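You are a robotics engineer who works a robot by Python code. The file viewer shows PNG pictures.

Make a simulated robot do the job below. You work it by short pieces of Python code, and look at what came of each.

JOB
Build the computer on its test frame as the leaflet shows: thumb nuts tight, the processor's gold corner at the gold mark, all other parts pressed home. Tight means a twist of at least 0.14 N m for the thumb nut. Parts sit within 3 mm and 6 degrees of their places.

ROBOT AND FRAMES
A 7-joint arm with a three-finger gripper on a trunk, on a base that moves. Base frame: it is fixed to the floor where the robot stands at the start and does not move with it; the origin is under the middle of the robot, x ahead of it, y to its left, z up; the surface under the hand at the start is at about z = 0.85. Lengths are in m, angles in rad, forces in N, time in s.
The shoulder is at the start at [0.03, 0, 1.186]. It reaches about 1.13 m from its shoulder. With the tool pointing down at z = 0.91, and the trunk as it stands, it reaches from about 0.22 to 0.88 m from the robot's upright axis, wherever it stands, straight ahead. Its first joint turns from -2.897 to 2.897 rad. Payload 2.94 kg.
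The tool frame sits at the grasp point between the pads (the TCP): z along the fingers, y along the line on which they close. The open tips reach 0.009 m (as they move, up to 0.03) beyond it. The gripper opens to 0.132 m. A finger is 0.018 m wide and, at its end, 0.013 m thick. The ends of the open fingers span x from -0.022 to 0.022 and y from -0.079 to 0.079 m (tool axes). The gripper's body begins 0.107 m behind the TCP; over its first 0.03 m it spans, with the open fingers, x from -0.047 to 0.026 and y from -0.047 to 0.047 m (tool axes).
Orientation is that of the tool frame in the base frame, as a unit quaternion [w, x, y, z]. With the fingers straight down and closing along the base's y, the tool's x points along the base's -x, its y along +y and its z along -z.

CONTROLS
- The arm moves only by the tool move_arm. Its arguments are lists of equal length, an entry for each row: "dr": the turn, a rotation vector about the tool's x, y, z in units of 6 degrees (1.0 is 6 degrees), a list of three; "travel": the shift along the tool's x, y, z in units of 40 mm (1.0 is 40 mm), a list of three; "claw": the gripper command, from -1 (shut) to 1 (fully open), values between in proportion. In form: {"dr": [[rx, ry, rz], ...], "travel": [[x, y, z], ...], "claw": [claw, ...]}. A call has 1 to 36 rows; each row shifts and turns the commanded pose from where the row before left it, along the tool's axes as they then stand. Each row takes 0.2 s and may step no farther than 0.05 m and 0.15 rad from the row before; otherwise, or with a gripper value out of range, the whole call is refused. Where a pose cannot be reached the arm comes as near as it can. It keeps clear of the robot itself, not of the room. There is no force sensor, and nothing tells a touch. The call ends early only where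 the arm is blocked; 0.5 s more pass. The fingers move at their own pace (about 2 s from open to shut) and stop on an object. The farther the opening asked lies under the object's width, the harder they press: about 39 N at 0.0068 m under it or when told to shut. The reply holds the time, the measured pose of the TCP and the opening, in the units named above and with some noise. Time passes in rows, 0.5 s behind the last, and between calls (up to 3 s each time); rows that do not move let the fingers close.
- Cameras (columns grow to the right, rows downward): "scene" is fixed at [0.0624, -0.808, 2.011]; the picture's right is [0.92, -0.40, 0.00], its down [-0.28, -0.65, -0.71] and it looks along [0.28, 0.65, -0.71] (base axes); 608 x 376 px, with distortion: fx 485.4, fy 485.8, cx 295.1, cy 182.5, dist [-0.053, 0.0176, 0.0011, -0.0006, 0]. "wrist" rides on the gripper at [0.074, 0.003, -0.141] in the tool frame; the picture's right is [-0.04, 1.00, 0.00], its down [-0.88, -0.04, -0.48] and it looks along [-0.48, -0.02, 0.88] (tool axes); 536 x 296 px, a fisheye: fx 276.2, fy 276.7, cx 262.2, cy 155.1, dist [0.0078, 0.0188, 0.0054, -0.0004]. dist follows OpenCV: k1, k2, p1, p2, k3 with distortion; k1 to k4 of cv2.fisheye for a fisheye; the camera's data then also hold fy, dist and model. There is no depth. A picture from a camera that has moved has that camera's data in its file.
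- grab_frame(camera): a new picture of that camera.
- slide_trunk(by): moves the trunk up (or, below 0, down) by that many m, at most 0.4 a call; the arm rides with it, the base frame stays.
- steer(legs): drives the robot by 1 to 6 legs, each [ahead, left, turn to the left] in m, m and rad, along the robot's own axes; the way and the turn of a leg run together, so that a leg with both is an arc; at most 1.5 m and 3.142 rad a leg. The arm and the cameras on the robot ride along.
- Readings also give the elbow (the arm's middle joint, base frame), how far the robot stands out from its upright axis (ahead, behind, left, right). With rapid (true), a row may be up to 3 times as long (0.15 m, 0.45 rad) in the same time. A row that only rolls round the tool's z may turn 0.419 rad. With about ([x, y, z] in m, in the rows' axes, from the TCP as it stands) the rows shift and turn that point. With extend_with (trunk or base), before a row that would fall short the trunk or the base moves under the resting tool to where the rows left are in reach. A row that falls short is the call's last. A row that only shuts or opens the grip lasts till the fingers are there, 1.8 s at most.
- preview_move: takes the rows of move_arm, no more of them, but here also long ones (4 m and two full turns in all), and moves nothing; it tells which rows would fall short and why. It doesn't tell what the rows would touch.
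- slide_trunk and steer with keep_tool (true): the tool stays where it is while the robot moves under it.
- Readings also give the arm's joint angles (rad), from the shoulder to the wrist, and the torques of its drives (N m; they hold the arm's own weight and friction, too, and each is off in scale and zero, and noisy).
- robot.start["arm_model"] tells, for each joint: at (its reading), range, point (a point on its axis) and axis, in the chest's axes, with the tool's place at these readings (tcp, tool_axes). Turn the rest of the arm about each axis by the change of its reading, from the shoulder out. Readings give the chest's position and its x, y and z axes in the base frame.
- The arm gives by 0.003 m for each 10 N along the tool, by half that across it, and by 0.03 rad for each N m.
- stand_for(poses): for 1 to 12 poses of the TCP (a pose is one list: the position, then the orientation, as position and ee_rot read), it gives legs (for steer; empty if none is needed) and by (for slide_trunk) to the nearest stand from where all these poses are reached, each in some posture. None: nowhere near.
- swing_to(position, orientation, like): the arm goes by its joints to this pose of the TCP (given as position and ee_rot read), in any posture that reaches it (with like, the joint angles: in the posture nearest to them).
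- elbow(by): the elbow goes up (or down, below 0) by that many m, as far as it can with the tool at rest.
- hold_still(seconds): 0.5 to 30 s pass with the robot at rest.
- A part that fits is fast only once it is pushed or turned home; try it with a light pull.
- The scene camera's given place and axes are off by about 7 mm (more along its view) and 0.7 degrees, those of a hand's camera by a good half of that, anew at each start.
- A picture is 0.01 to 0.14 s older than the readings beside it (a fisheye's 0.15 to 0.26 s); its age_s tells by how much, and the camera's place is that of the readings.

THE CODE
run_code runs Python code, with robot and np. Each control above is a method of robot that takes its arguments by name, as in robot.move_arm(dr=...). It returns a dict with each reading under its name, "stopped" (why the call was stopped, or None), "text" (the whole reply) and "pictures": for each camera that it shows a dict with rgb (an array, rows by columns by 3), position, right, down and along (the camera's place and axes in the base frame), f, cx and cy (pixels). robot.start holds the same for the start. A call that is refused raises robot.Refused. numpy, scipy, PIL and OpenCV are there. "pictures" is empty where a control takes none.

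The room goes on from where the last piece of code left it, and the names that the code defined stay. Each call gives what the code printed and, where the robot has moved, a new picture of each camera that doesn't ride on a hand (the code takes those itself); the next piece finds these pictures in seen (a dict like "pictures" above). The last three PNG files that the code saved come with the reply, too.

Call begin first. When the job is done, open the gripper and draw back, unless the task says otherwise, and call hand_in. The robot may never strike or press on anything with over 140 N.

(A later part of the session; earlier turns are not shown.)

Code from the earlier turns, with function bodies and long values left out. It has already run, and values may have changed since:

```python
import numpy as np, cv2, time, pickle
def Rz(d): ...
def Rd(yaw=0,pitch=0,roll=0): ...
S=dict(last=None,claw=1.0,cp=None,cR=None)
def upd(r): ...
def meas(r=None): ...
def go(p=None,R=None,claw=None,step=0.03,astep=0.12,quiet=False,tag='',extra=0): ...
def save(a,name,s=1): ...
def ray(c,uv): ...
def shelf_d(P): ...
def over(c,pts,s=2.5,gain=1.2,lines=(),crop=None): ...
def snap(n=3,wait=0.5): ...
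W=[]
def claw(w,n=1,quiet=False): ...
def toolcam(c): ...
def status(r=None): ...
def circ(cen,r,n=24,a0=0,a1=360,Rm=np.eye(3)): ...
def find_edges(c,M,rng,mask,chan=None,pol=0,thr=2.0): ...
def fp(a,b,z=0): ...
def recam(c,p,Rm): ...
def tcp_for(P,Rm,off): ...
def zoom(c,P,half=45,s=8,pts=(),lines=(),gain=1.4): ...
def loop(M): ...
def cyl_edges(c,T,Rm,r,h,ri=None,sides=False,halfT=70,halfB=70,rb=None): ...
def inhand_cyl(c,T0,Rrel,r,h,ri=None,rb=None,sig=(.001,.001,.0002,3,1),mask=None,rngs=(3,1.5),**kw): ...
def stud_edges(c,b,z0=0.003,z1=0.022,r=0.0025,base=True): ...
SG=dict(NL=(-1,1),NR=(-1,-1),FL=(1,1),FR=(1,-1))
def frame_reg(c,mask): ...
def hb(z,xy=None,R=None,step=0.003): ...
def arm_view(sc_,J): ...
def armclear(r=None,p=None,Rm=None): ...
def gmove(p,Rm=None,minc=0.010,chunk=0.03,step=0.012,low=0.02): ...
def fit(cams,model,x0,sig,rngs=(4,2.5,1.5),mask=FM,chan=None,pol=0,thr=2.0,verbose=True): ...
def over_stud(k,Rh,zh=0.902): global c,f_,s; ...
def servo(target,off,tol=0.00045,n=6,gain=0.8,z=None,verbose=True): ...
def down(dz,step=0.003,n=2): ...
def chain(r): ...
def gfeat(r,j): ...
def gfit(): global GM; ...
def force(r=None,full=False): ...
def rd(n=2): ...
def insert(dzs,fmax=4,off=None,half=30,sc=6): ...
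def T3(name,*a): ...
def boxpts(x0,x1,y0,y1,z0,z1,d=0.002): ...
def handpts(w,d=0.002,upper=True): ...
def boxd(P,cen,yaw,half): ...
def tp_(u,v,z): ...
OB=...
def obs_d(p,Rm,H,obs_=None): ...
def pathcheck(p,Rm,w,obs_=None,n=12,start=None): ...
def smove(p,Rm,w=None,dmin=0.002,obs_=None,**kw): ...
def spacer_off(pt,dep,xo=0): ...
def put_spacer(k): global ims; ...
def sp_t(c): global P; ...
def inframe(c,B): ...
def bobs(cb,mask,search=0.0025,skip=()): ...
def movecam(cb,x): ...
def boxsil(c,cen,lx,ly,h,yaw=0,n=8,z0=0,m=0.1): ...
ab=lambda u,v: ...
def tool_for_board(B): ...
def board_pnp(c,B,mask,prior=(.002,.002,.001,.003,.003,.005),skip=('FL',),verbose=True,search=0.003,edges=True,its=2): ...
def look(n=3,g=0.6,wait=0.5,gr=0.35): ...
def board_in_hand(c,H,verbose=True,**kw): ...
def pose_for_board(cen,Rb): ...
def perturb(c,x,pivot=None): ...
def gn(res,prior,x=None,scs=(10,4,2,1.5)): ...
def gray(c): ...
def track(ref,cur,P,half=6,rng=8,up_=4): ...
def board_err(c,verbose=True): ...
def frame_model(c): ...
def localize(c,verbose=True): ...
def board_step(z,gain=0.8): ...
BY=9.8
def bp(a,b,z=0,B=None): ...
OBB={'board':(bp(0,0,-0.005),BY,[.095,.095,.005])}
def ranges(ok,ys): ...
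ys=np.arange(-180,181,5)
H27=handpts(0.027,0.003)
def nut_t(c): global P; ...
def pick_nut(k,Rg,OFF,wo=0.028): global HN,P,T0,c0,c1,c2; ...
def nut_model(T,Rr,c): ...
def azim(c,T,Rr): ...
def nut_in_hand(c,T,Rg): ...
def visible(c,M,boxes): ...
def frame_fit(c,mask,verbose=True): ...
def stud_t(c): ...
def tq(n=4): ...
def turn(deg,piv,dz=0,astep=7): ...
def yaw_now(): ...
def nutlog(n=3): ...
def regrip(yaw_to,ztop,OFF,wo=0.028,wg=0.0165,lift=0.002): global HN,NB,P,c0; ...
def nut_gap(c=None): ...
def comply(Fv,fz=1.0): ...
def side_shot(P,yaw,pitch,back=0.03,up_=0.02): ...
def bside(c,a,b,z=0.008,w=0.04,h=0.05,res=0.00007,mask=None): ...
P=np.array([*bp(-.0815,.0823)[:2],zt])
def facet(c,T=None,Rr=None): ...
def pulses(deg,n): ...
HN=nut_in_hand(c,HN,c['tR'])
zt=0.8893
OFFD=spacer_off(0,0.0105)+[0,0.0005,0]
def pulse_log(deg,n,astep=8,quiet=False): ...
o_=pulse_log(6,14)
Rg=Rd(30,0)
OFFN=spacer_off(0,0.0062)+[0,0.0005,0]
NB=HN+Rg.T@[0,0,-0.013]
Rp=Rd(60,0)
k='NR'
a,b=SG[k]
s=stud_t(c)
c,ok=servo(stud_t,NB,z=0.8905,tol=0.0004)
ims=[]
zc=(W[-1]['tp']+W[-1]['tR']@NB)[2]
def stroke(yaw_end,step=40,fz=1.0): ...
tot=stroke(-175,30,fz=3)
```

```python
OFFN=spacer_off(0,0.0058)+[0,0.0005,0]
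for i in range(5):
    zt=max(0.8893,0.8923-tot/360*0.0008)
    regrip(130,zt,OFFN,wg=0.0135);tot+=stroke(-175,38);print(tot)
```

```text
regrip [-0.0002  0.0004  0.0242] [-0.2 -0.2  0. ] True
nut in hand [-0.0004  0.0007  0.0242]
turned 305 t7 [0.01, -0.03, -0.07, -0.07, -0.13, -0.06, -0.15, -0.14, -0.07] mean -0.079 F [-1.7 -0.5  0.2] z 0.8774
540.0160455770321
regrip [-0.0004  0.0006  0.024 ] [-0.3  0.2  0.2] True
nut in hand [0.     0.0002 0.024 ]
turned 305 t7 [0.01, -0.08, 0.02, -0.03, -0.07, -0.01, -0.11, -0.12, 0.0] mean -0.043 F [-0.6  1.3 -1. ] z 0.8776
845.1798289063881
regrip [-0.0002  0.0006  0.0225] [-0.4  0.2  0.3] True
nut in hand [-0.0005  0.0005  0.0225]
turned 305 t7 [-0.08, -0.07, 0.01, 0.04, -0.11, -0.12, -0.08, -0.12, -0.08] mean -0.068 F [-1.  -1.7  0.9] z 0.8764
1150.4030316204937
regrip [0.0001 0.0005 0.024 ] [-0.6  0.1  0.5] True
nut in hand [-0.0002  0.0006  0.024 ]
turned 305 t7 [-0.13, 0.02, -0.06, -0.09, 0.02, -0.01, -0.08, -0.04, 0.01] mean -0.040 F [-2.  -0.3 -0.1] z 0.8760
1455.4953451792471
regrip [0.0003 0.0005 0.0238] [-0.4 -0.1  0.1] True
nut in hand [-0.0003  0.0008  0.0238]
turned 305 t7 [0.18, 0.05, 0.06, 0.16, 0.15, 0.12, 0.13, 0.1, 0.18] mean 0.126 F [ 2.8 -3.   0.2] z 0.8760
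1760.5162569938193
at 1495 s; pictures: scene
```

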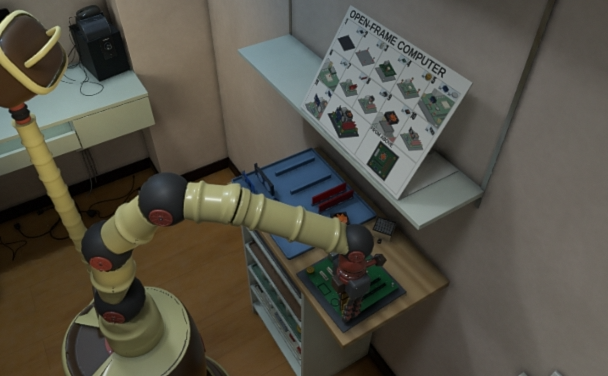

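```python
regrip(97,0.8893,OFFN,wg=0.024)
c0,ok=servo(nut_t,OFFD,tol=0.0005,z=0.8893,n=5,verbose=False);T0=c0['tR'].T@(P-c0['tp']);print(T0,c0['F'])
claw(0.0);c1=snap();HN=nut_in_hand(c1,T0,c1['tR']);NB=HN+c1['tR'].T@[0,0,-0.013]
o_=pulse_log(6,10);print(o_.mean(0))
go(S['cp']+[0,0,0.0005],quiet=True);claw(0.028);look(1);go(S['cp']+[0,0,0.05],step=0.01,quiet=True)
OBB['nutNR']=(bp(-.082,-.082,.0067),BY,[.0105,.0105,.0067])
# free hand directions at the far studs
def shelf_pred(p,Rm,slope=0.15):
    w=p-Rm[:,2]*0.268;dr=np.array([-0.091,0])-w[:2];dr/=np.linalg.norm(dr)
    return min([shelf_d(w)-0.043]+[shelf_d(w+t*np.r_[dr,slope])-0.04 for t in np.arange(0.04,0.25,0.01)])
OBF=dict(OBB);OBF['cooler']=OB['cooler']
for k in('FL','FR'):
    for pt in(15,18,21,24,27):
        for zt_,dep in((0.0133,0.006),(0.0133,0.0045),(0.026,0.006)):
            Pk=bp(SG[k][0]*.082,SG[k][1]*.082,zt_);pp=[(tcp_for(Pk,Rd(y,pt),spacer_off(pt,dep)),Rd(y,pt)) for y in ys]
            print(k,pt,zt_,dep,'fingers',ranges([obs_d(*q,H27,OBF)[0]>0.0008 for q in pp],ys),'shelf',ranges([shelf_pred(*q)>0.012 for q in pp],ys))
```

```text
regrip [0.0001 0.0002 0.0232] [ 0.1 -0.   0.2] True
nut in hand [0.0003 0.0006 0.0232]
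[-0.0008 -0.      0.0185] [-0.3728  0.2413  0.0258]
claw 0.0000 t=1515 p [ 0.4453 -0.257   0.9076] open 0.0202  err mm [-0.7  0.2 -0.2] deg [-0.07  0.08  0.07] 
nut in hand [-0.0007  0.0004  0.0185]
yaw 91 t7 0.14 0.14 slip 3.6 facet 9.8 (0.12) open 0.0200 [-2.8 -1.7 -0.3]
yaw 85 t7 0.32 0.07 slip 1.9 facet 11.7 (0.12) open 0.0205 [-2.5 -0.9 -0.7]
yaw 79 t7 0.26 0.09 slip 0.5 facet 12.2 (0.16) open 0.0205 [-2.7 -0.7 -0.1]
yaw 73 t7 0.16 0.12 slip 0.0 facet 12.2 (0.03) open 0.0205 [ 1.3 -2.9 -3.9]
yaw 67 t7 0.07 0.12 slip 10.2 facet -7.6 (0.14) open 0.0205 [ 3.6 -2.  -4.8]
yaw 61 t7 0.16 0.18 slip 0.6 facet -7.0 (0.18) open 0.0205 [ 3.1 -4.  -5.2]
yaw 55 t7 0.18 0.24 slip 6.9 facet -0.1 (0.16) open 0.0197 [ 4.3 -4.5 -5.6]
yaw 49 t7 0.11 0.30 slip 4.8 facet 4.7 (0.22) open 0.0197 [ 2.8 -3.6 -4.5]
yaw 43 t7 0.23 0.22 slip 6.1 facet 10.8 (0.17) open 0.0197 [ 2.5 -3.7 -6.7]
yaw 37 t7 0.16 0.16 slip 5.4 facet -13.8 (0.07) open 0.0197 [ 1.9 -3.6 -6.5]
[0.179 4.   ]
claw 0.0280 t=1527 p [ 0.4453 -0.2568  0.908 ] open 0.0278  err mm [ 0.2  0.6 -0.3] deg [-0.09 -0.15  0.14] 
FL 15 0.0133 0.006 fingers [(-180, -125), (-20, 5), (180, 180)] shelf [(-10, 25)]
FL 15 0.0133 0.0045 fingers [(-180, -125), (-20, 5), (180, 180)] shelf [(-5, 20)]
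FL 15 0.026 0.006 fingers [(-180, -125), (-30, 5), (180, 180)] shelf []
FL 18 0.0133 0.006 fingers [(-180, -125), (-15, 5), (180, 180)] shelf [(-30, 45)]
FL 18 0.0133 0.0045 fingers [(-180, -125), (-15, 5), (175, 180)] shelf [(-30, 45)]
FL 18 0.026 0.006 fingers [(-180, -125), (-30, 5), (180, 180)] shelf [(-20, 35)]
FL 21 0.0133 0.006 fingers [(-175, -125), (-10, 5)] shelf [(-45, 60)]
FL 21 0.0133 0.0045 fingers [(-180, -125), (-10, 5), (175, 180)] shelf [(-45, 55)]
FL 21 0.026 0.006 fingers [(-180, -125), (-25, 5), (175, 180)] shelf [(-35, 50)]
FL 24 0.0133 0.006 fingers [(-175, -125), (-5, 5)] shelf [(-55, 70)]
FL 24 0.0133 0.0045 fingers [(-180, -125), (-5, 5), (180, 180)] shelf [(-55, 65)]
FL 24 0.026 0.006 fingers [(-180, -125), (-25, 5), (175, 180)] shelf [(-45, 60)]
FL 27 0.0133 0.006 fingers [(-165, -125), (0, 5)] shelf [(-80, 90)]
FL 27 0.0133 0.0045 fingers [(-175, -125), (0, 5)] shelf [(-65, 80)]
FL 27 0.026 0.006 fingers [(-180, -125), (-20, 5), (175, 180)] shelf [(-55, 65)]
FR 15 0.0133 0.006 fingers [(-180, -115), (-80, -10), (65, 180)] shelf []
FR 15 0.0133 0.0045 fingers [(-180, -10), (55, 180)] shelf []
FR 15 0.026 0.006 fingers [(-180, 180)] shelf []
FR 18 0.0133 0.006 fingers [(-180, -120), (-80, -80), (90, 180)] shelf [(-25, 35)]
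FR 18 0.0133 0.0045 fingers [(-180, -10), (55, 180)] shelf [(-20, 35)]
FR 18 0.026 0.006 fingers [(-180, 180)] shelf [(-10, 20)]
FR 21 0.0133 0.006 fingers [(-180, -125), (-85, -85), (95, 180)] shelf [(-40, 50)]
FR 21 0.0133 0.0045 fingers [(-180, -115), (-85, -10), (60, 180)] shelf [(-35, 50)]
FR 21 0.026 0.006 fingers [(-180, 180)] shelf [(-30, 40)]
FR 24 0.0133 0.006 fingers [(-180, -125), (-85, -85), (95, 180)] shelf [(-50, 65)]
FR 24 0.0133 0.0045 fingers [(-180, -115), (-85, -85), (90, 180)] shelf [(-50, 60)]
FR 24 0.026 0.006 fingers [(-180, 180)] shelf [(-40, 55)]
FR 27 0.0133 0.006 fingers [(-180, -175), (-165, -125), (-85, -85), (105, 180)] shelf [(-75, 85)]
FR 27 0.0133 0.0045 fingers [(-180, -120), (-85, -85), (95, 180)] shelf [(-60, 75)]
FR 27 0.026 0.006 fingers [(-180, 180)] shelf [(-50, 60)]
at 1529 s; pictures: scene
```

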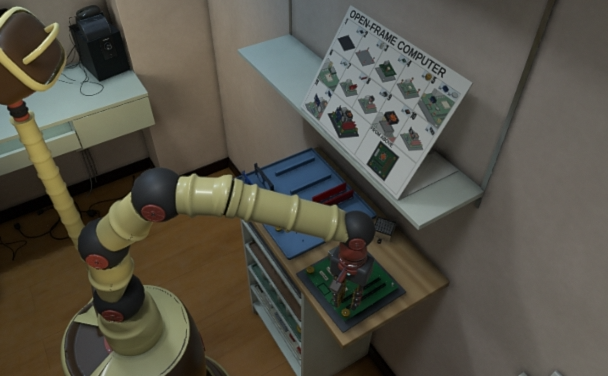

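```python
H25=handpts(0.0255,0.0025);ys=np.arange(-90,91,5)
def ghand(y,pt,flip): return Rd(y+180,-pt) if flip else Rd(y,pt)
def goff(pt,dep,xo,flip):
    o_=spacer_off(pt,dep,xo)
    if flip:o_[0]*=-1
    return o_
for k in('FL','FR'):
    Pk=bp(SG[k][0]*.082,SG[k][1]*.082,0.0133);res=[]
    for flip in(0,1):
      for pt in(16,18,20,23):
        for xo in(0,0.006):
          for dep in(0.005,0.0065,0.008):
            ok=[]
            for y in ys:
                Rm=ghand(y,pt,flip);p=tcp_for(Pk,Rm,goff(pt,dep,xo,flip))
                ok.append(shelf_pred(p+[0,0,0.004],Rm)>0.011 and obs_d(p,Rm,H25,OBF)[0]>0.0015)
            rg=ranges(ok,ys)
            if rg: b_=max(rg,key=lambda r:r[1]-r[0]);res.append((b_[1]-b_[0],b_,'flip',flip,'pt',pt,'xo',xo,'dep',dep))
    print(k);[print('  ',r) for r in sorted(res,key=lambda r:-r[0])[:16]]
```

```text
FL
   (35, (-30, 5), 'flip', 0, 'pt', 20, 'xo', 0.006, 'dep', 0.005)
   (35, (10, 45), 'flip', 1, 'pt', 20, 'xo', 0.006, 'dep', 0.005)
   (30, (-25, 5), 'flip', 0, 'pt', 18, 'xo', 0.006, 'dep', 0.0065)
   (30, (-25, 5), 'flip', 0, 'pt', 20, 'xo', 0.006, 'dep', 0.0065)
   (30, (10, 40), 'flip', 1, 'pt', 20, 'xo', 0.006, 'dep', 0.0065)
   (30, (10, 40), 'flip', 1, 'pt', 23, 'xo', 0.006, 'dep', 0.005)
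   (25, (-20, 5), 'flip', 0, 'pt', 18, 'xo', 0.006, 'dep', 0.005)
   (25, (-25, 0), 'flip', 0, 'pt', 18, 'xo', 0.006, 'dep', 0.008)
   (25, (-25, 0), 'flip', 0, 'pt', 20, 'xo', 0.006, 'dep', 0.008)
   (25, (-20, 5), 'flip', 0, 'pt', 23, 'xo', 0.006, 'dep', 0.005)
   (25, (10, 35), 'flip', 1, 'pt', 18, 'xo', 0.006, 'dep', 0.005)
   (25, (10, 35), 'flip', 1, 'pt', 18, 'xo', 0.006, 'dep', 0.0065)
   (20, (-15, 5), 'flip', 0, 'pt', 16, 'xo', 0, 'dep', 0.005)
   (20, (-15, 5), 'flip', 0, 'pt', 16, 'xo', 0, 'dep', 0.0065)
   (20, (-20, 0), 'flip', 0, 'pt', 23, 'xo', 0.006, 'dep', 0.0065)
   (20, (-20, 0), 'flip', 0, 'pt', 23, 'xo', 0.006, 'dep', 0.008)
FR
   (90, (-40, 50), 'flip', 1, 'pt', 23, 'xo', 0.006, 'dep', 0.005)
   (65, (-25, 40), 'flip', 1, 'pt', 20, 'xo', 0.006, 'dep', 0.005)
   (65, (-25, 40), 'flip', 1, 'pt', 20, 'xo', 0.006, 'dep', 0.0065)
   (40, (-20, 20), 'flip', 1, 'pt', 18, 'xo', 0, 'dep', 0.005)
   (35, (-40, -5), 'flip', 0, 'pt', 23, 'xo', 0.006, 'dep', 0.005)
   (35, (-10, 25), 'flip', 1, 'pt', 18, 'xo', 0.006, 'dep', 0.0065)
   (30, (-10, 20), 'flip', 1, 'pt', 18, 'xo', 0.006, 'dep', 0.005)
   (20, (-25, -5), 'flip', 0, 'pt', 20, 'xo', 0.006, 'dep', 0.005)
   (20, (-25, -5), 'flip', 0, 'pt', 20, 'xo', 0.006, 'dep', 0.0065)
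   (20, (20, 40), 'flip', 1, 'pt', 20, 'xo', 0.006, 'dep', 0.008)
   (20, (20, 40), 'flip', 1, 'pt', 23, 'xo', 0.006, 'dep', 0.0065)
   (20, (20, 40), 'flip', 1, 'pt', 23, 'xo', 0.006, 'dep', 0.008)
   (5, (-20, -15), 'flip', 0, 'pt', 18, 'xo', 0, 'dep', 0.005)
   (5, (-10, -5), 'flip', 0, 'pt', 18, 'xo', 0.006, 'dep', 0.005)
   (5, (-10, -5), 'flip', 0, 'pt', 18, 'xo', 0.006, 'dep', 0.0065)
   (5, (15, 20), 'flip', 1, 'pt', 18, 'xo', 0, 'dep', 0.0065)
at 1529 s; pictures: none, as the robot has not moved
```

```python
Rg=Rd(5,19);OFFT=spacer_off(19,0.0052)+[0,0.0005,0]
gmove([0.42,-0.15,0.97],Rd(5,19),chunk=0.4,step=0.03);upd(robot.elbow(by=-0.08));look()
pick_nut('n2',Rg,OFFT,wo=0.027)
NB=HN+Rg.T@[0,0,-0.013]
k='FL';a,b=SG[k];Rp=Rd(-8,19);Rh=Rd(-8,27)
gmove(S['cp']+[0,0,0.06],chunk=0.2,step=0.02)
gmove(tcp_for([0.53,-0.03,0.935],Rh,NB),Rh,chunk=0.1,step=0.025)
smove(tcp_for(fp(a*.082,b*.082,0.058),Rh,NB),Rh,obs_=OBF);look();c=look()
s=stud_t(c);print(s);save(over(c,[[*s[:2],0.887]],gain=1.5),'c.png')
```

```text
gmove min clear 0.185   q [0.361, -0.264, 0.595, 1.655, 0.194, 0.86, -0.552] elbow [-0.0382, -0.0197, 1.3523] chest z 0.939 shelf clear 0.185
gmove min clear 0.179   q [-0.227, -0.731, 1.243, 1.332, -0.054, 0.967, 0.166] elbow [-0.0932, 0.0003, 1.2765] chest z 0.9347 shelf clear 0.179
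fingers 5.9 mm from n1; gmove min clear 0.186   q [-0.227, -0.728, 1.292, 1.386, -0.059, 0.862, 0.173] elbow [-0.0808, 0.0004, 1.2761] chest z 0.9388 shelf clear 0.186
  servo d [ 0.37  0.37 -4.06]
  servo d [-0.28 -0.18  0.22]
  servo d [ 0.24  0.02 -3.09]
  servo d [ 0.22 -0.35 -0.67]
[-0.0008  0.0001  0.0248] [ 0.4877  0.1724 -0.1614]
claw 0.0165 t=1546 p [0.394  0.1002 0.8899] open 0.021  err mm [-0.7 -0.3 -0.5] deg [-0.14  0.04 -0.06] 
[ 0.6002  0.0653 -0.3931] 0.021
nut in hand [-0.001   0.0001  0.0248]
nut in hand [-0.0003  0.0006  0.0248]
nut in hand [-0.0004  0.0005  0.0248]
gmove min clear 0.180   q [-0.229, -0.712, 1.201, 1.34, -0.056, 0.984, 0.166] elbow [-0.0948, -0.0014, 1.2844] chest z 0.9361 shelf clear 0.180
gmove min clear 0.106   q [0.028, -0.475, 1.169, 1.147, -0.068, 0.827, 0.147] elbow [-0.0151, -0.0033, 1.2813] chest z 0.9349 shelf clear 0.106
fingers 11.6 mm from b_io; gmove min clear 0.061   q [0.098, -0.305, 1.145, 1.025, -0.026, 0.799, 0.058] elbow [0.0392, -0.0142, 1.271] chest z 0.9385 shelf clear 0.061
   frame-board [1. 0.] dz -0.1[ 0.5789 -0.0681  0.8671]
at 1556 s; pictures: scene, a.png, c.png
```

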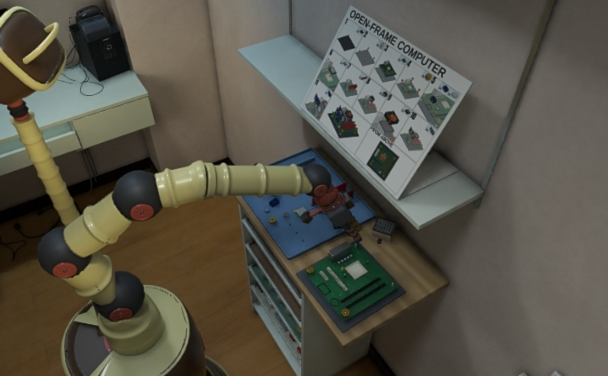

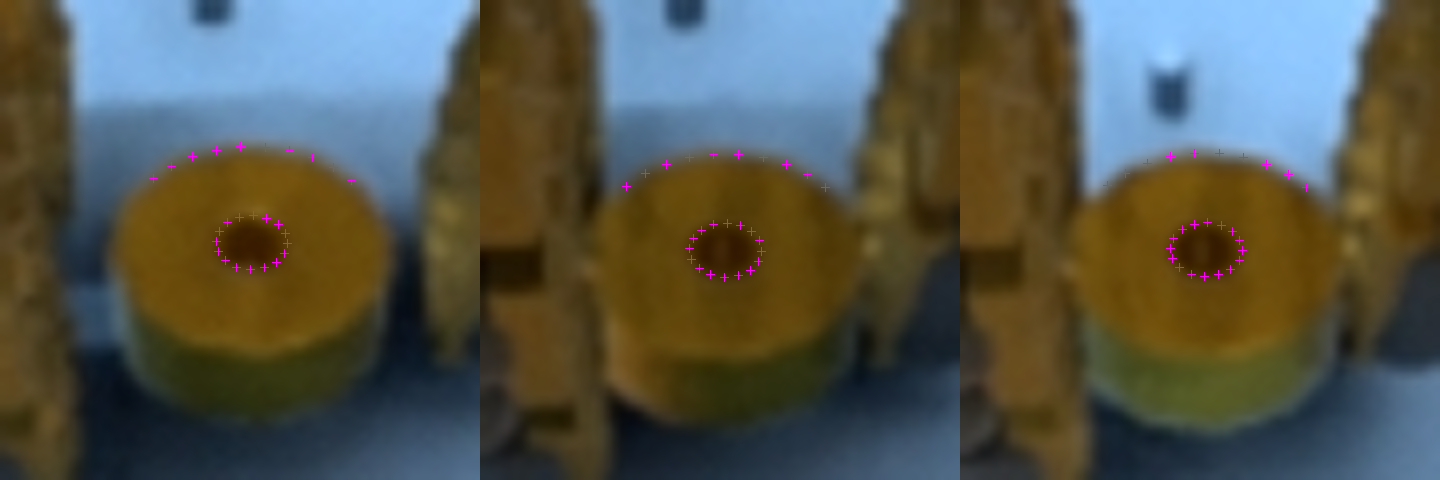

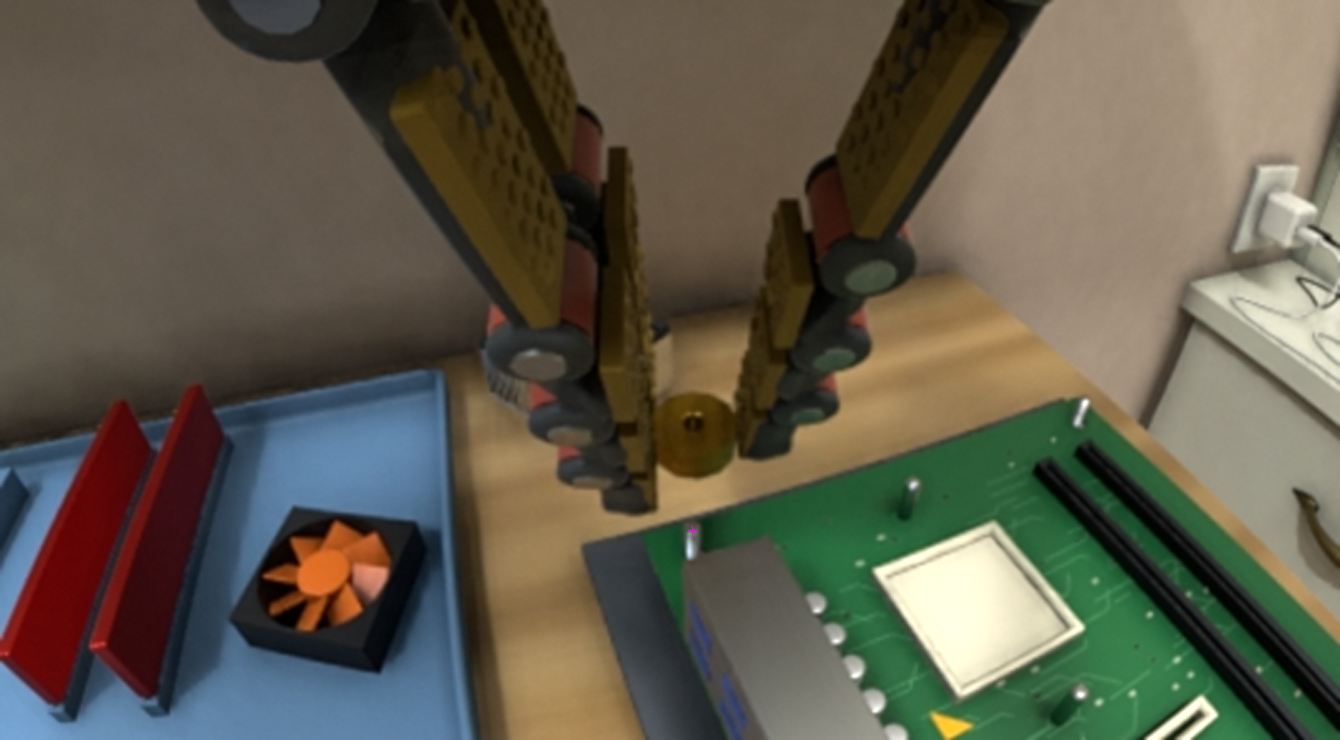

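```python
upd(robot.elbow(by=-0.06));look()
smove(tcp_for([*s[:2],0.896],Rd(-8,21),NB),Rd(-8,21),obs_=OBF,chunk=0.02,low=0.012);look()
smove(tcp_for([*s[:2],0.892],Rp,NB),Rp,obs_=OBF,chunk=0.02,low=0.012)
c,ok=servo(stud_t,NB,z=0.8905,tol=0.0004)
ims=[]
insert((0.002,)*4+(0.0012,)*6,fmax=3,off=NB,sc=3);save(np.hstack(ims),'a.png')
zc=(W[-1]['tp']+W[-1]['tR']@NB)[2];print(zc);status()
```

```text
fingers 6.6 mm from b_io; gmove min clear 0.035   q [0.096, -0.316, 1.401, 0.668, -0.019, 1.016, 0.051] elbow [0.0561, -0.0154, 1.2173] chest z 0.9414 shelf clear 0.035
fingers 6.4 mm from b_io; gmove min clear 0.027   q [0.098, -0.271, 1.377, 0.653, -0.016, 1.049, 0.049] elbow [0.0691, -0.0135, 1.2227] chest z 0.9414 shelf clear 0.027
   frame-board [0.9 0.7] dz -0.1  servo d [ 1.23 -0.97 -0.7 ]
   frame-board [0.7 0.8] dz -0.6  servo d [-0.21 -0.19  0.08]
  err [-0.6 -0.2  0.2] F [-0.  -0.2 -0.2] t7 0.04 open 0.021 z 0.8887
  err [0.1 0.5 1. ] F [ 0.1 -0.1  0.9] t7 0.01 open 0.021 z 0.8874
  err [-0.8  0.1  0.4] F [ 1.  -0.  -0.1] t7 -0.04 open 0.021 z 0.8848
  err [-0.6  0.3  0.7] F [ 1.4  0.2 -0.9] t7 0.0 open 0.021 z 0.8832
  err [0.2 0.3 0.5] F [ 0.5 -0.7  0.4] t7 0.01 open 0.021 z 0.8817
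  err [-0.7  0.1  0.6] F [ 1.  -0.5 -0.5] t7 0.0 open 0.021 z 0.8806
  err [-0.   0.   0.5] F [ 1.6 -0.5  1.6] t7 -0.02 open 0.021 z 0.8793
  err [-0.1  0.   1.7] F [ 1.3 -0.2  3.5] t7 0.01 open 0.021 z 0.8793
contact
0.8793135298276985
  q [0.099, -0.267, 1.388, 0.658, -0.014, 1.025, 0.047] elbow [0.0681, -0.0171, 1.2155] chest z 0.9414 shelf clear 0.030
at 1570 s; pictures: scene, a.png
```

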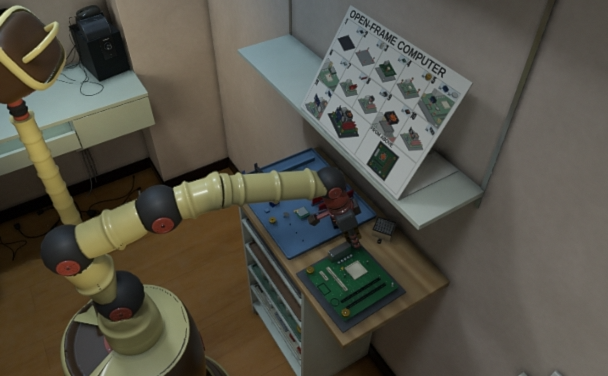

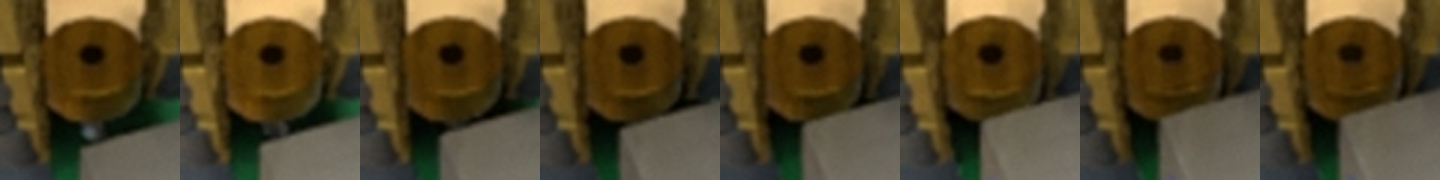

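```python
turn(10,NB,astep=4);nutlog(2);status()
turn(-21,NB,astep=4);nutlog(2);status()
for i in range(3): go(S['cp']+[0,0,0.0012],quiet=True);nutlog(2)
go(S['cp']+[0,0,-0.0036],quiet=True);nutlog(2)
```

```text
yaw 2 q7 -0.18 t7 -0.030 F [0.9 0.4 4. ] z 0.8787 open 0.0204
  q [0.129, -0.262, 1.382, 0.663, 0.065, 1.025, -0.185] elbow [0.0694, -0.0209, 1.2173] chest z 0.9414 shelf clear 0.035
yaw -19 q7 0.30 t7 -0.005 F [ 0.2 -1.8  2.3] z 0.8796 open 0.0204
  q [0.065, -0.255, 1.365, 0.668, -0.105, 1.038, 0.302] elbow [0.0716, -0.0109, 1.2163] chest z 0.9375 shelf clear 0.025
yaw -19 q7 0.30 t7 0.010 F [-0.2 -1.9  2.5] z 0.8796 open 0.0204
yaw -19 q7 0.30 t7 0.015 F [ 1.3 -2.2 -1.1] z 0.8796 open 0.0204
yaw -19 q7 0.30 t7 0.065 F [-2.9 -1.3 -3.3] z 0.8796 open 0.0204
yaw -19 q7 0.30 t7 0.060 F [-4.8 -0.8  3.8] z 0.8797 open 0.0204
at 1580 s; pictures: scene
```

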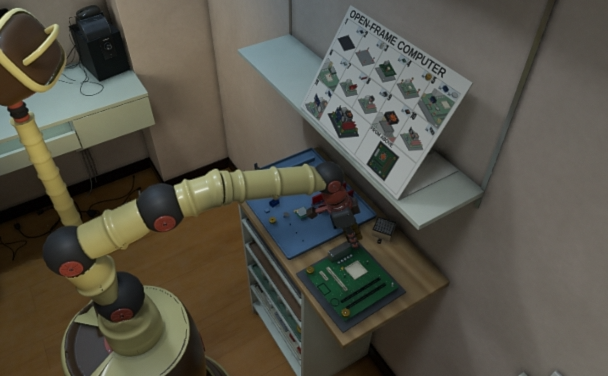

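```python
def ratchet(k,y_hi,y_lo,pt,OFF,flip,ztop,n,wg=0.016,wo=0.0258,realign=6,astep=5,fz=0):
    global P,HN,NB
    log=[]
    for i in range(n):
        Rm=ghand(y_hi,pt,flip)
        if i%realign==0:
            P=np.array([*P[:2],ztop]);go(tcp_for(P,Rm,OFF),Rm,step=0.004,astep=0.06,quiet=True)
            c,ok=servo(nut_t,OFF,tol=0.0006,z=ztop,n=4,verbose=False)
            assert np.linalg.norm(P[:2]-bp(SG[k][0]*.082,SG[k][1]*.082)[:2])<0.0025,P
            assert np.linalg.norm(c['F'])<5,c['F']
        claw(wg,quiet=True);op=S['last']['opening']
        if fz: go(S['cp']+[0,0,-fz*0.0003],quiet=True)
        turn(y_lo-y_hi,OFF,astep=astep);r=S['last'];Fv=force(r);cl=armclear();log.append((r['joint torques'][6],op,r['opening'],*Fv,cl))
        if fz: go(S['cp']+[0,0,fz*0.0003],quiet=True)
        claw(wo,quiet=True)
        assert cl>0.008 and np.linalg.norm(Fv)<25,log[-1]
        turn(y_hi-y_lo,OFF,astep=astep)
    log=np.array(log);print('t7',log[:,0].round(2).tolist(),'mean %.3f'%log[:,0].mean(),'open',log[:,1:3].mean(0),'F',log[:,3:6].mean(0).round(1),'max',np.abs(log[:,3:6]).max().round(1),'clear %.3f'%log[:,6].min())
    return log
P=S['cp']+S['cR']@HN;zt=0.8923
go(S['cp']+[0,0,0.001],quiet=True);claw(0.0258);look()
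OFFR=goff(19,0.006,0.0058,0);Rm=ghand(3,19,0)
print(pathcheck(tcp_for([*P[:2],zt],Rm,OFFR),Rm,0.0258,OBF))
gmove(tcp_for([*P[:2],zt],Rm,OFFR),Rm,step=0.004,low=0.012);look()
lg=ratchet('FL',3,-26,19,OFFR,0,zt,3,fz=3);tot=21+87
c=snap();ims=[zoom(toolcam(c),OFFR,35,7,gain=2)];claw(0.016);c=snap();ims.append(zoom(toolcam(c),OFFR,35,7,gain=2));f0=facet(c,OFFR)
turn(-10,OFFR,astep=5);c=snap();ims.append(zoom(toolcam(c),OFFR,35,7,gain=2));print(f0,facet(c,OFFR));claw(0.0258);turn(10,OFFR,astep=5);tot+=10
save(np.hstack(ims),'a.png');status()
```

```text
claw 0.0258 t=1581 p [ 0.5731 -0.066   0.9146] open 0.0256  err mm [ 0.9  0.4 -0.3] deg [-0.08  0.2   0.2 ] 
(np.float64(0.0009184825014549036), 'b_io')
gmove min clear 0.026   q [0.127, -0.232, 1.335, 0.675, 0.07, 1.033, -0.208] elbow [0.0729, -0.0211, 1.218] chest z 0.9368 shelf clear 0.027
t7 [-0.02, -0.05, -0.08] mean -0.050 open [0.0214 0.0212] F [-0.3 -2.5  3.1] max 3.2 clear 0.015
claw 0.0160 t=1608 p [ 0.5756 -0.0685  0.9153] open 0.0207  err mm [-1.9  0.5 -0.5] deg [ 0.12 -0.14 -0.2 ] 
(np.float64(11.0), np.float64(0.06)) (np.float64(12.6), np.float64(0.09))
claw 0.0258 t=1611 p [ 0.5776 -0.0681  0.9167] open 0.0255  err mm [0.1 0.4 0.9] deg [0.01 0.07 0.02] 
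  q [0.129, -0.223, 1.311, 0.696, 0.075, 1.03, -0.211] elbow [0.0756, -0.0205, 1.2181] chest z 0.9324 shelf clear 0.028
at 1612 s; pictures: scene, a.png
```

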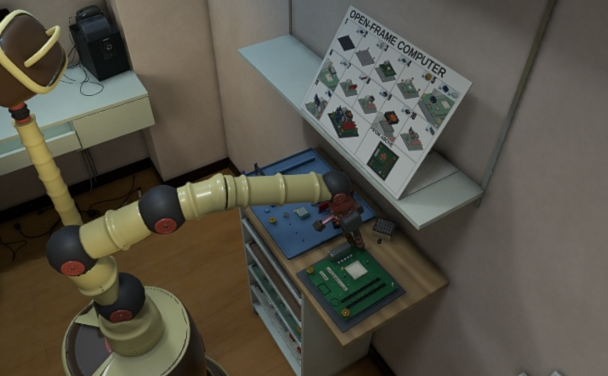

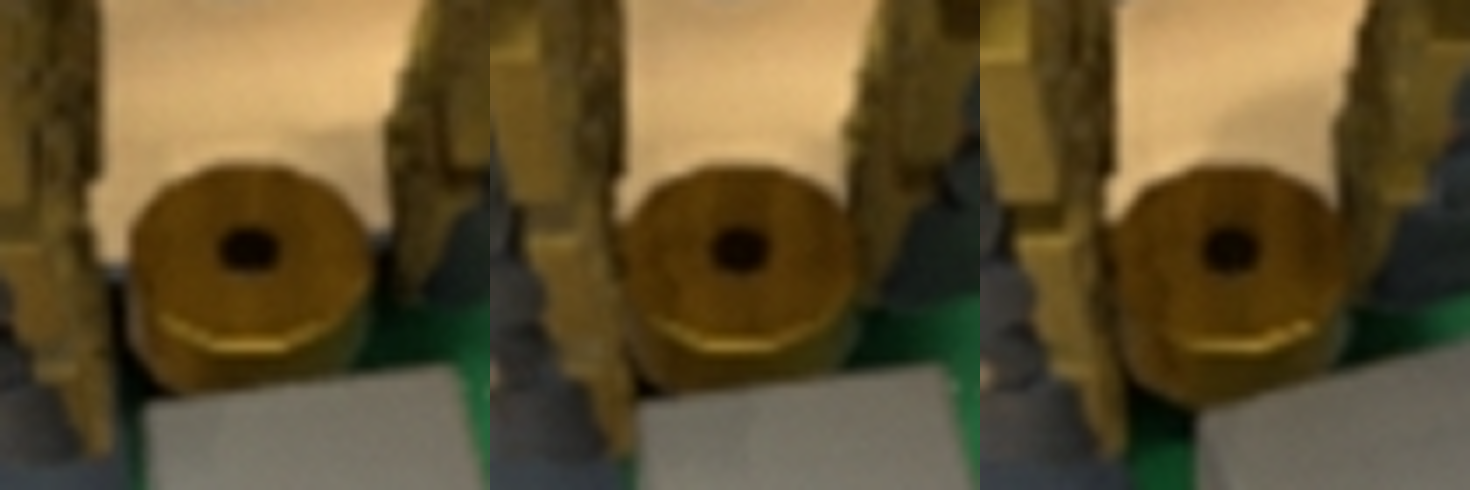

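```python
import inspect
print(tot,P,k,OFFR)
status()
```

```text
118 [ 0.5799 -0.0687  0.8923] FL [0.0049 0.     0.0233]
  q [0.129, -0.223, 1.311, 0.696, 0.075, 1.03, -0.211] elbow [0.0756, -0.0205, 1.2181] chest z 0.9324 shelf clear 0.028
at 1612 s; pictures: none, as the robot has not moved
```

```python
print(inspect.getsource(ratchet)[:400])
for j in range(2):
    zt=max(0.8893,0.8923-tot/360*0.0008)
    lg=ratchet('FL',3,-26,19,OFFR,0,zt,6);tot+=6*29
print(tot);status()
c=look();save(zoom(toolcam(c),OFFR,50,5,gain=2),'a.png')
```

```text
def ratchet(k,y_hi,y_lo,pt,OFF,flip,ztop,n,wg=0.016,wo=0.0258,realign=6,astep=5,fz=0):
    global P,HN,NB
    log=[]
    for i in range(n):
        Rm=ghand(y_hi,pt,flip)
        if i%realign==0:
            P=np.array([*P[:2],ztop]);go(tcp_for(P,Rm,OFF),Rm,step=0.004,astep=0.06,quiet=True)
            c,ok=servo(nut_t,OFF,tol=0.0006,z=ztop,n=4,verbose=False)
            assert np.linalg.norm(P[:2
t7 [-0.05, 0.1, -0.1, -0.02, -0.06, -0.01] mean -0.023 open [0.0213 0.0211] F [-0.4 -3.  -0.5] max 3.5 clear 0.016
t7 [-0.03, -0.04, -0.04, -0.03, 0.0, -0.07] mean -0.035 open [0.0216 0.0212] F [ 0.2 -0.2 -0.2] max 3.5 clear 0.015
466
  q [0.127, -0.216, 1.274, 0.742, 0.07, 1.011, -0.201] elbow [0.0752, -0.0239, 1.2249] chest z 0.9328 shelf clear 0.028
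at 1687 s; pictures: scene, a.png
```

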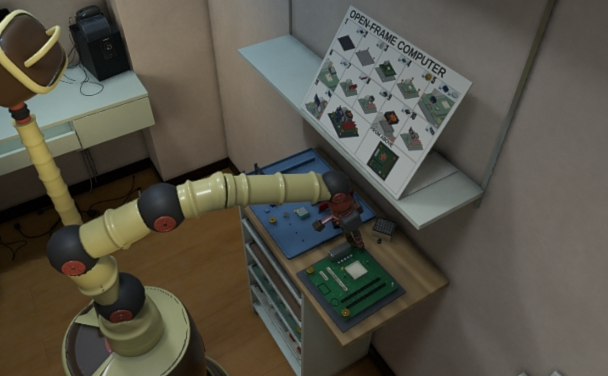

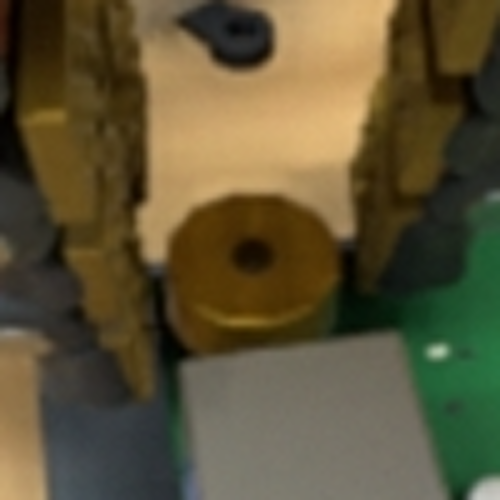

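```python
for j in range(5):
    zt=max(0.8893,0.8923-tot/360*0.0008)
    if j%2==0: upd(robot.elbow(by=-0.04));look()
    lg=ratchet('FL',3,-26,19,OFFR,0,zt,6);tot+=6*29
    if lg[-3:,0].mean()>0.08: break
print(tot);status()
c=look();save(zoom(toolcam(c),OFFR,50,5,gain=2),'a.png')
```

```text
t7 [-0.09, 0.02, 0.05, -0.01, 0.08, -0.02] mean 0.005 open [0.0216 0.0213] F [-0.8 -2.4  0.8] max 2.9 clear 0.016
t7 [0.05, -0.04, -0.03, -0.02, -0.02, -0.05] mean -0.018 open [0.0212 0.021 ] F [ 0.1 -2.2 -1.3] max 2.5 clear 0.015
t7 [-0.07, -0.1, 0.07, -0.03, -0.08, 0.04] mean -0.028 open [0.0215 0.0214] F [ 0.3 -0.3 -0.9] max 4.3 clear 0.017
t7 [-0.05, -0.05, -0.04, -0.01, -0.04, -0.04] mean -0.038 open [0.0215 0.0212] F [-0.3 -2.5 -0.1] max 3.3 clear 0.017
t7 [0.01, -0.03, -0.1, 0.02, 0.0, 0.03] mean -0.012 open [0.0214 0.0213] F [-0.6 -3.1  0.1] max 4.2 clear 0.016
1336
  q [0.127, -0.257, 1.431, 0.564, 0.072, 1.075, -0.202] elbow [0.0732, -0.0193, 1.1965] chest z 0.9326 shelf clear 0.028
at 1869 s; pictures: scene, a.png
```

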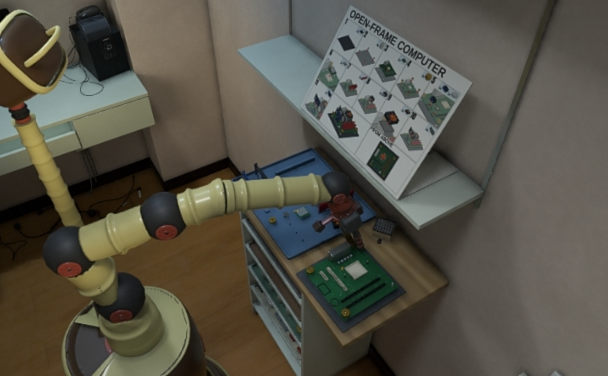

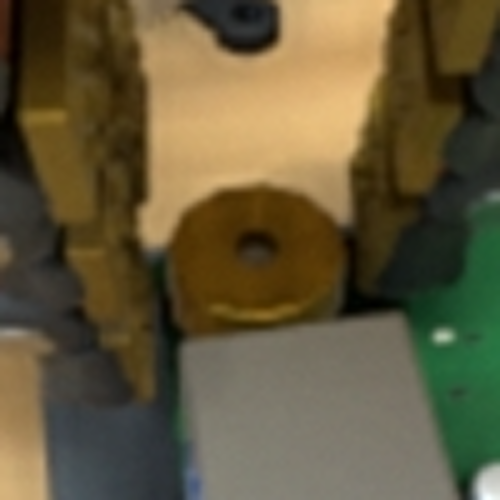

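```python
for j in range(3):
    zt=max(0.8893,0.8923-tot/360*0.0008)
    if j%2==1: upd(robot.elbow(by=-0.04));look()
    lg=ratchet('FL',3,-26,19,OFFR,0,zt,6);tot+=6*29
    if lg[-3:,0].mean()>0.08: break
print(tot);status()
c=look();save(zoom(toolcam(c),OFFR,50,5,gain=2),'a.png')
```

```text
t7 [-0.04, 0.08, -0.01, -0.04, -0.02, 0.04] mean 0.002 open [0.0217 0.0214] F [ 1.7 -0.6 -1.6] max 6.6 clear 0.016
t7 [0.05, 0.02, 0.03, -0.01, 0.09, 0.11] mean 0.048 open [0.0218 0.021 ] F [ 1.2 -0.6 -0.6] max 1.8 clear 0.017
t7 [0.0, 0.02, 0.09, 0.07, -0.01, 0.02] mean 0.032 open [0.0218 0.0205] F [-3.4 -0.8 -0.4] max 10.8 clear 0.019
1858
  q [0.129, -0.201, 1.218, 0.81, 0.08, 0.983, -0.218] elbow [0.0762, -0.02, 1.2335] chest z 0.9331 shelf clear 0.030
at 1979 s; pictures: scene, a.png
```

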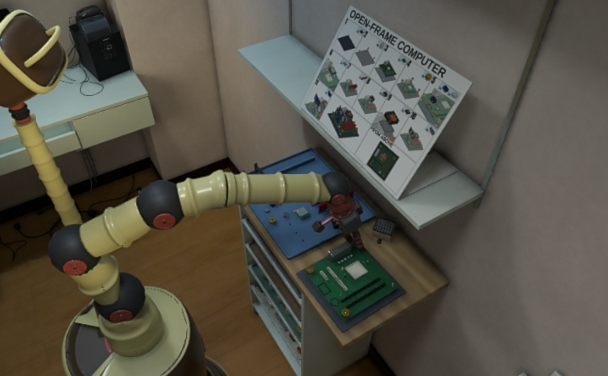

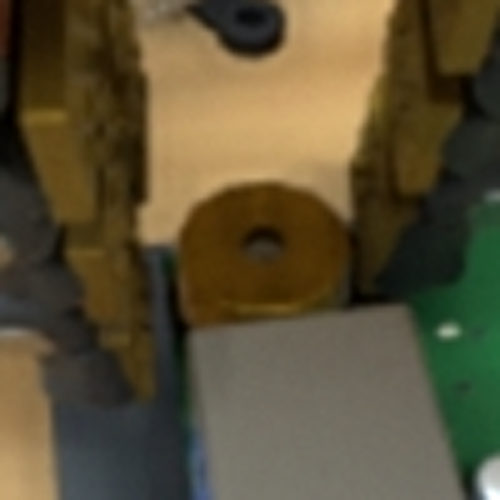

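```python
print(P, OBB.keys())
for pt,dep,xo in [(16,0.0065,0),(17,0.007,0),(18,0.007,0.002),(19,0.007,0.003),(19,0.006,0.0058)]:
    O_=goff(pt,dep,xo,0)
    out=[]
    for y in range(-30,16,5):
        Rm=ghand(y,pt,0);p=tcp_for(np.array([*P[:2],0.8893]),Rm,O_)
        ob={q:v for q,v in OBB.items() if q not in('FL','nFL')}
        d,kk=obs_d(p,Rm,handpts(0.0258),ob)
        out.append('%d:%.1f/%.0f'%(y,d*1e3,armclear(None,p,Rm)*1e3))
    print(pt,dep,xo,out)
```

```text
[ 0.5789 -0.0688  0.8893] dict_keys(['board', 'b_io', 'b_sock', 'b_pcie', 'b_pci1', 'b_ram1', 'b_ram2', 'b_caps', 'b_pinN', 'b_pinF', 'nutNL', 'nutNR'])
16 0.0065 0 ['-30:-2.0/9', '-25:-0.8/12', '-20:-0.8/14', '-15:1.1/17', '-10:2.6/19', '-5:3.8/20', '0:3.5/21', '5:2.1/21', '10:0.2/21', '15:-2.4/21']
17 0.007 0 ['-30:-2.1/13', '-25:-1.5/16', '-20:-1.0/19', '-15:1.0/21', '-10:2.2/23', '-5:3.1/25', '0:3.0/26', '5:1.8/26', '10:0.2/26', '15:-2.4/26']
18 0.007 0.002 ['-30:-1.2/15', '-25:-0.5/19', '-20:0.3/22', '-15:2.1/24', '-10:3.4/26', '-5:3.7/28', '0:2.9/29', '5:1.7/29', '10:0.2/29', '15:-2.3/29']
19 0.007 0.003 ['-30:-1.1/19', '-25:-0.0/22', '-20:0.8/25', '-15:2.6/28', '-10:3.9/30', '-5:3.5/32', '0:2.8/33', '5:1.6/33', '10:0.3/33', '15:-2.2/33']
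19 0.006 0.0058 ['-30:0.7/16', '-25:2.1/19', '-20:3.2/22', '-15:5.0/25', '-10:4.7/27', '-5:4.1/29', '0:3.4/30', '5:2.5/30', '10:0.3/30', '15:-1.8/29']
at 1979 s; pictures: none, as the robot has not moved
```

```python
def tighten(k,y_hi,y_lo,pt,OFF,flip,n,deg=6,ztop=0.8893,wo=0.0258):
    global P,HN,NB
    Rm=ghand(y_hi,pt,flip)
    P=np.array([*P[:2],ztop]);go(tcp_for(P,Rm,OFF),Rm,step=0.004,astep=0.06,quiet=True)
    c,ok=servo(nut_t,OFF,tol=0.0005,z=ztop,n=5,verbose=False)
    assert np.linalg.norm(P[:2]-bp(SG[k][0]*.082,SG[k][1]*.082)[:2])<0.0025,P
    print('F',c['F'].round(1));assert np.linalg.norm(c['F'])<5
    T0=c['tR'].T@(P-c['tp'])
    claw(0.0,quiet=True);c1=snap();HN=nut_in_hand(c1,T0,c1['tR']);NB=HN+c1['tR'].T@[0,0,-0.007]
    print('open',c1['r']['opening'],'F',force(c1['r']).round(1),'t7',c1['r']['joint torques'][6])
    m=int(abs(y_hi-y_lo)/deg);out=pulse_log(deg,m,astep=8)
    return out
def release(wo=0.0258):
    claw(wo,quiet=True);look(1)
OFFT=goff(17,0.007,0,0)
out=tighten('FL',3,-15,17,OFFT,0,1)
c=snap();save(zoom(toolcam(c),OFFT,50,5,gain=2),'a.png');status()
```

```text
F [-0.1 -0.2  0.1]
nut in hand [-0.0018  0.0007  0.0226]
open 0.021 F [-0.4 -2.1  1.7] t7 -0.02
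yaw -3 t7 0.14 0.11 slip 3.9 facet -3.6 (0.15) open 0.0205 [ 0.5 -2.3  2.5]
yaw -9 t7 0.10 0.11 slip 0.3 facet -3.3 (0.18) open 0.0205 [ 1.1 -3.7  2.3]
yaw -15 t7 0.08 0.14 slip -1.3 facet -4.6 (0.12) open 0.0205 [ 3.2 -3.9  2.1]
  q [0.079, -0.171, 1.189, 0.812, -0.068, 1.016, 0.209] elbow [0.0849, -0.0134, 1.236] chest z 0.9329 shelf clear 0.020
at 1988 s; pictures: scene, a.png
```

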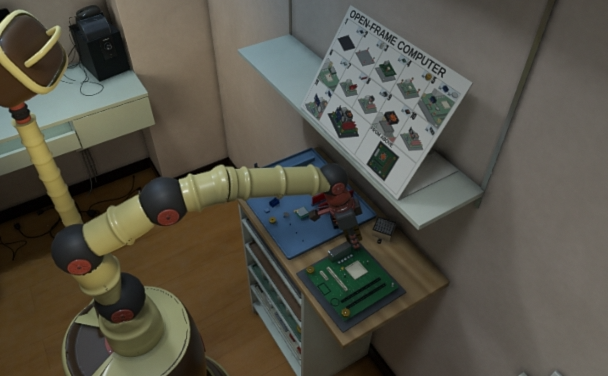

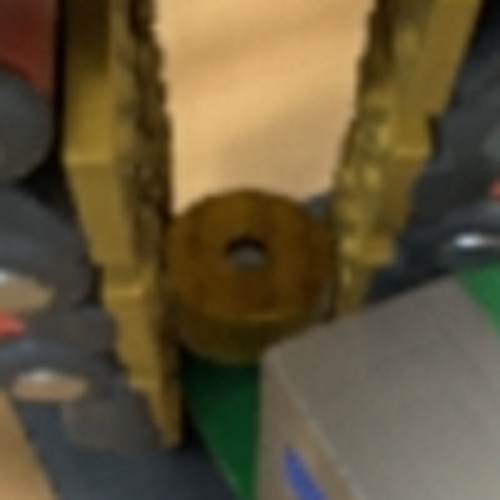

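```python
for i in range(4):
    release();turn(18,OFFT,astep=5)
    out=tighten('FL',3,-15,17,OFFT,0,1)
c=snap();save(zoom(toolcam(c),OFFT,50,5,gain=2),'a.png');status()
```

```text
F [-0.5  0.2  0.3]
nut in hand [-0.0013  0.0001  0.0225]
open 0.0204 F [-0.4 -0.3  0.3] t7 -0.02
yaw -3 t7 0.09 0.15 slip 3.0 facet 8.0 (0.08) open 0.0204 [-0.1 -1.   2.3]
yaw -9 t7 0.15 0.11 slip -2.8 facet 5.2 (0.19) open 0.0204 [ 0.7 -1.1  2.3]
yaw -15 t7 0.07 0.11 slip 4.7 facet 9.9 (0.06) open 0.0204 [ 0.6 -1.5  2.6]
F [-0.1  0.2 -0.2]
nut in hand [-0.0023  0.0007  0.0224]
open 0.0207 F [-0.5 -1.8 -0.9] t7 -0.02
yaw -3 t7 0.12 0.05 slip 3.5 facet -4.3 (0.09) open 0.0206 [ 2.5 -2.1 -1.8]
yaw -9 t7 0.16 0.10 slip 2.7 facet -1.6 (0.24) open 0.0206 [-0.6 -1.  -0.9]
yaw -15 t7 0.19 0.15 slip 0.3 facet -1.3 (0.12) open 0.0206 [-1.2 -1.4 -1.1]
F [-0.6  0.2  0.3]
nut in hand [-0.002   0.0008  0.0226]
open 0.0208 F [ 0.4 -0.6  0.5] t7 0.14
yaw -3 t7 0.07 0.02 slip 2.1 facet -6.0 (0.15) open 0.0203 [ 4.3 -2.1 -2. ]
yaw -9 t7 0.19 0.11 slip 3.9 facet -2.1 (0.18) open 0.0203 [ 2.8 -1.4 -0.7]
yaw -15 t7 0.13 0.07 slip -1.7 facet -3.8 (0.16) open 0.0203 [ 2.3 -0.3 -1. ]
F [-0.1 -0.1  0.4]
nut in hand [-0.0012  0.0009  0.0222]
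open 0.0202 F [-1.8 -1.5 -0.4] t7 0.09
yaw -3 t7 0.18 0.12 slip 4.9 facet -6.3 (0.22) open 0.0202 [-1.  -1.2 -1.3]
yaw -9 t7 0.15 0.09 slip 2.3 facet -4.0 (0.24) open 0.0202 [-1.6 -1.4 -0.9]
yaw -15 t7 0.17 0.14 slip 1.0 facet -3.0 (0.16) open 0.0202 [-2.4 -0.4 -0.7]
  q [0.08, -0.171, 1.199, 0.796, -0.063, 1.028, 0.204] elbow [0.0823, -0.0154, 1.2309] chest z 0.9342 shelf clear 0.019
at 2033 s; pictures: scene, a.png
```

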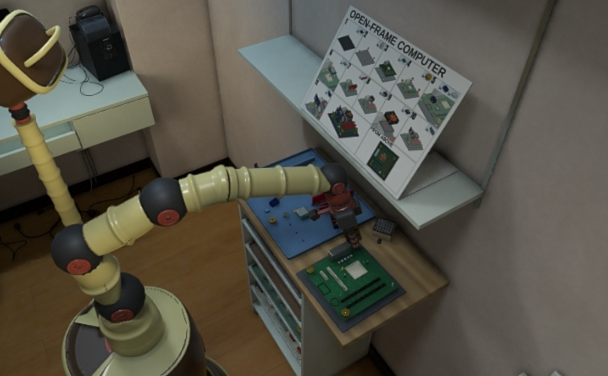

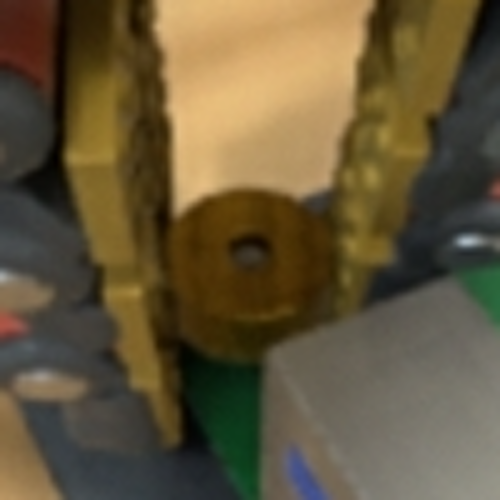

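```python
def facet2(c,Pn,a0=-75,a1=75,R_=0.0105):
    "facet angle of the nut in the world (deg mod 30) from its far rim"
    y=yaw_now();M=circ(Pn,R_,76,a0,a1,Rz(y));e,nn,ok=find_edges(c,M,2,None,thr=1)
    d=ray(c,e);Q=c['position']+d*((Pn[2]-c['position'][2])/d[:,2])[:,None];q=Q-Pn;r=np.hypot(q[:,0],q[:,1]);th=np.arctan2(q[:,1],q[:,0])
    A=np.c_[np.ones(len(r)),np.cos(th),np.sin(th),np.cos(2*th),np.sin(2*th),np.cos(12*th),np.sin(12*th)][ok];x=np.linalg.lstsq(A,r[ok],rcond=None)[0]
    return round(np.degrees(np.arctan2(x[6],x[5]))/12,1),round(np.hypot(x[5],x[6])*1e3,2)
def tstroke(k,y_hi,y_lo,pt,OFF,flip,n,deg=6,ztop=0.8893,wo=0.0258,fz=0):
    global P,ims
    for i in range(n):
        Rm=ghand(y_hi,pt,flip)
        P=np.array([*P[:2],ztop]);go(tcp_for(P,Rm,OFF),Rm,step=0.004,astep=0.06,quiet=True)
        c,ok=servo(nut_t,OFF,tol=0.0005,z=ztop,n=5,verbose=False)
        assert np.linalg.norm(P[:2]-bp(SG[k][0]*.082,SG[k][1]*.082)[:2])<0.0025,P
        assert np.linalg.norm(c['F'])<5,c['F']
        c=look(8);nut_t(c);fa=facet2(c,P);ims.append(zoom(c,P,22,6,gain=2.5))
        claw(0.0,quiet=True);t=[];NBl=OFF+S['cR'].T@[0,0,-0.005]
        if fz: go(S['cp']+[0,0,-fz*0.0003],quiet=True)
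        for j in range(int(abs(y_hi-y_lo)/deg)):
            turn(-deg,NBl,astep=8);t.append(S['last']['joint torques'][6])
        t7,Fv,r=tq(4);print('facet',fa,'t7',t,'held %.3f'%t7,'open',r['opening'],'F',Fv.round(1))
        if fz: go(S['cp']+[0,0,fz*0.0003],quiet=True)
        claw(wo,quiet=True);turn(abs(y_hi-y_lo),OFF,astep=5)
release();turn(18,OFFT,astep=5);ims=[]
tstroke('FL',3,-15,17,OFFT,0,8)
save(np.vstack([np.hstack(ims[:4]),np.hstack(ims[4:8])]),'a.png');status()
```

```text
facet (np.float64(-13.7), np.float64(0.14)) t7 [0.07, 0.18, 0.04] held 0.090 open 0.0202 F [-1.9 -1.7  1.3]
facet (np.float64(13.9), np.float64(0.08)) t7 [0.12, 0.17, 0.12] held 0.085 open 0.0204 F [-0.5 -2.7  2. ]
facet (np.float64(10.7), np.float64(0.1)) t7 [0.15, 0.15, 0.11] held 0.080 open 0.0207 F [-0.8 -2.3 -0.6]
facet (np.float64(7.5), np.float64(0.09)) t7 [0.11, 0.15, 0.16] held 0.095 open 0.0204 F [ 1.4 -0.6 -1.1]
facet (np.float64(6.9), np.float64(0.11)) t7 [0.18, 0.16, 0.13] held 0.113 open 0.0201 F [-1.3 -4.4  1.3]
facet (np.float64(5.8), np.float64(0.09)) t7 [0.02, 0.13, 0.17] held 0.085 open 0.0205 F [-2.9 -2.8  0.3]
facet (np.float64(3.1), np.float64(0.13)) t7 [0.12, 0.16, 0.16] held 0.070 open 0.0205 F [ 0.2 -2.3 -0.5]
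facet (np.float64(0.4), np.float64(0.15)) t7 [0.14, 0.11, 0.14] held 0.083 open 0.0205 F [ 2.4 -3.8  0.4]
  q [0.124, -0.169, 1.183, 0.82, 0.063, 1.012, -0.206] elbow [0.0846, -0.0233, 1.2384] chest z 0.9321 shelf clear 0.024
at 2120 s; pictures: scene, a.png
```

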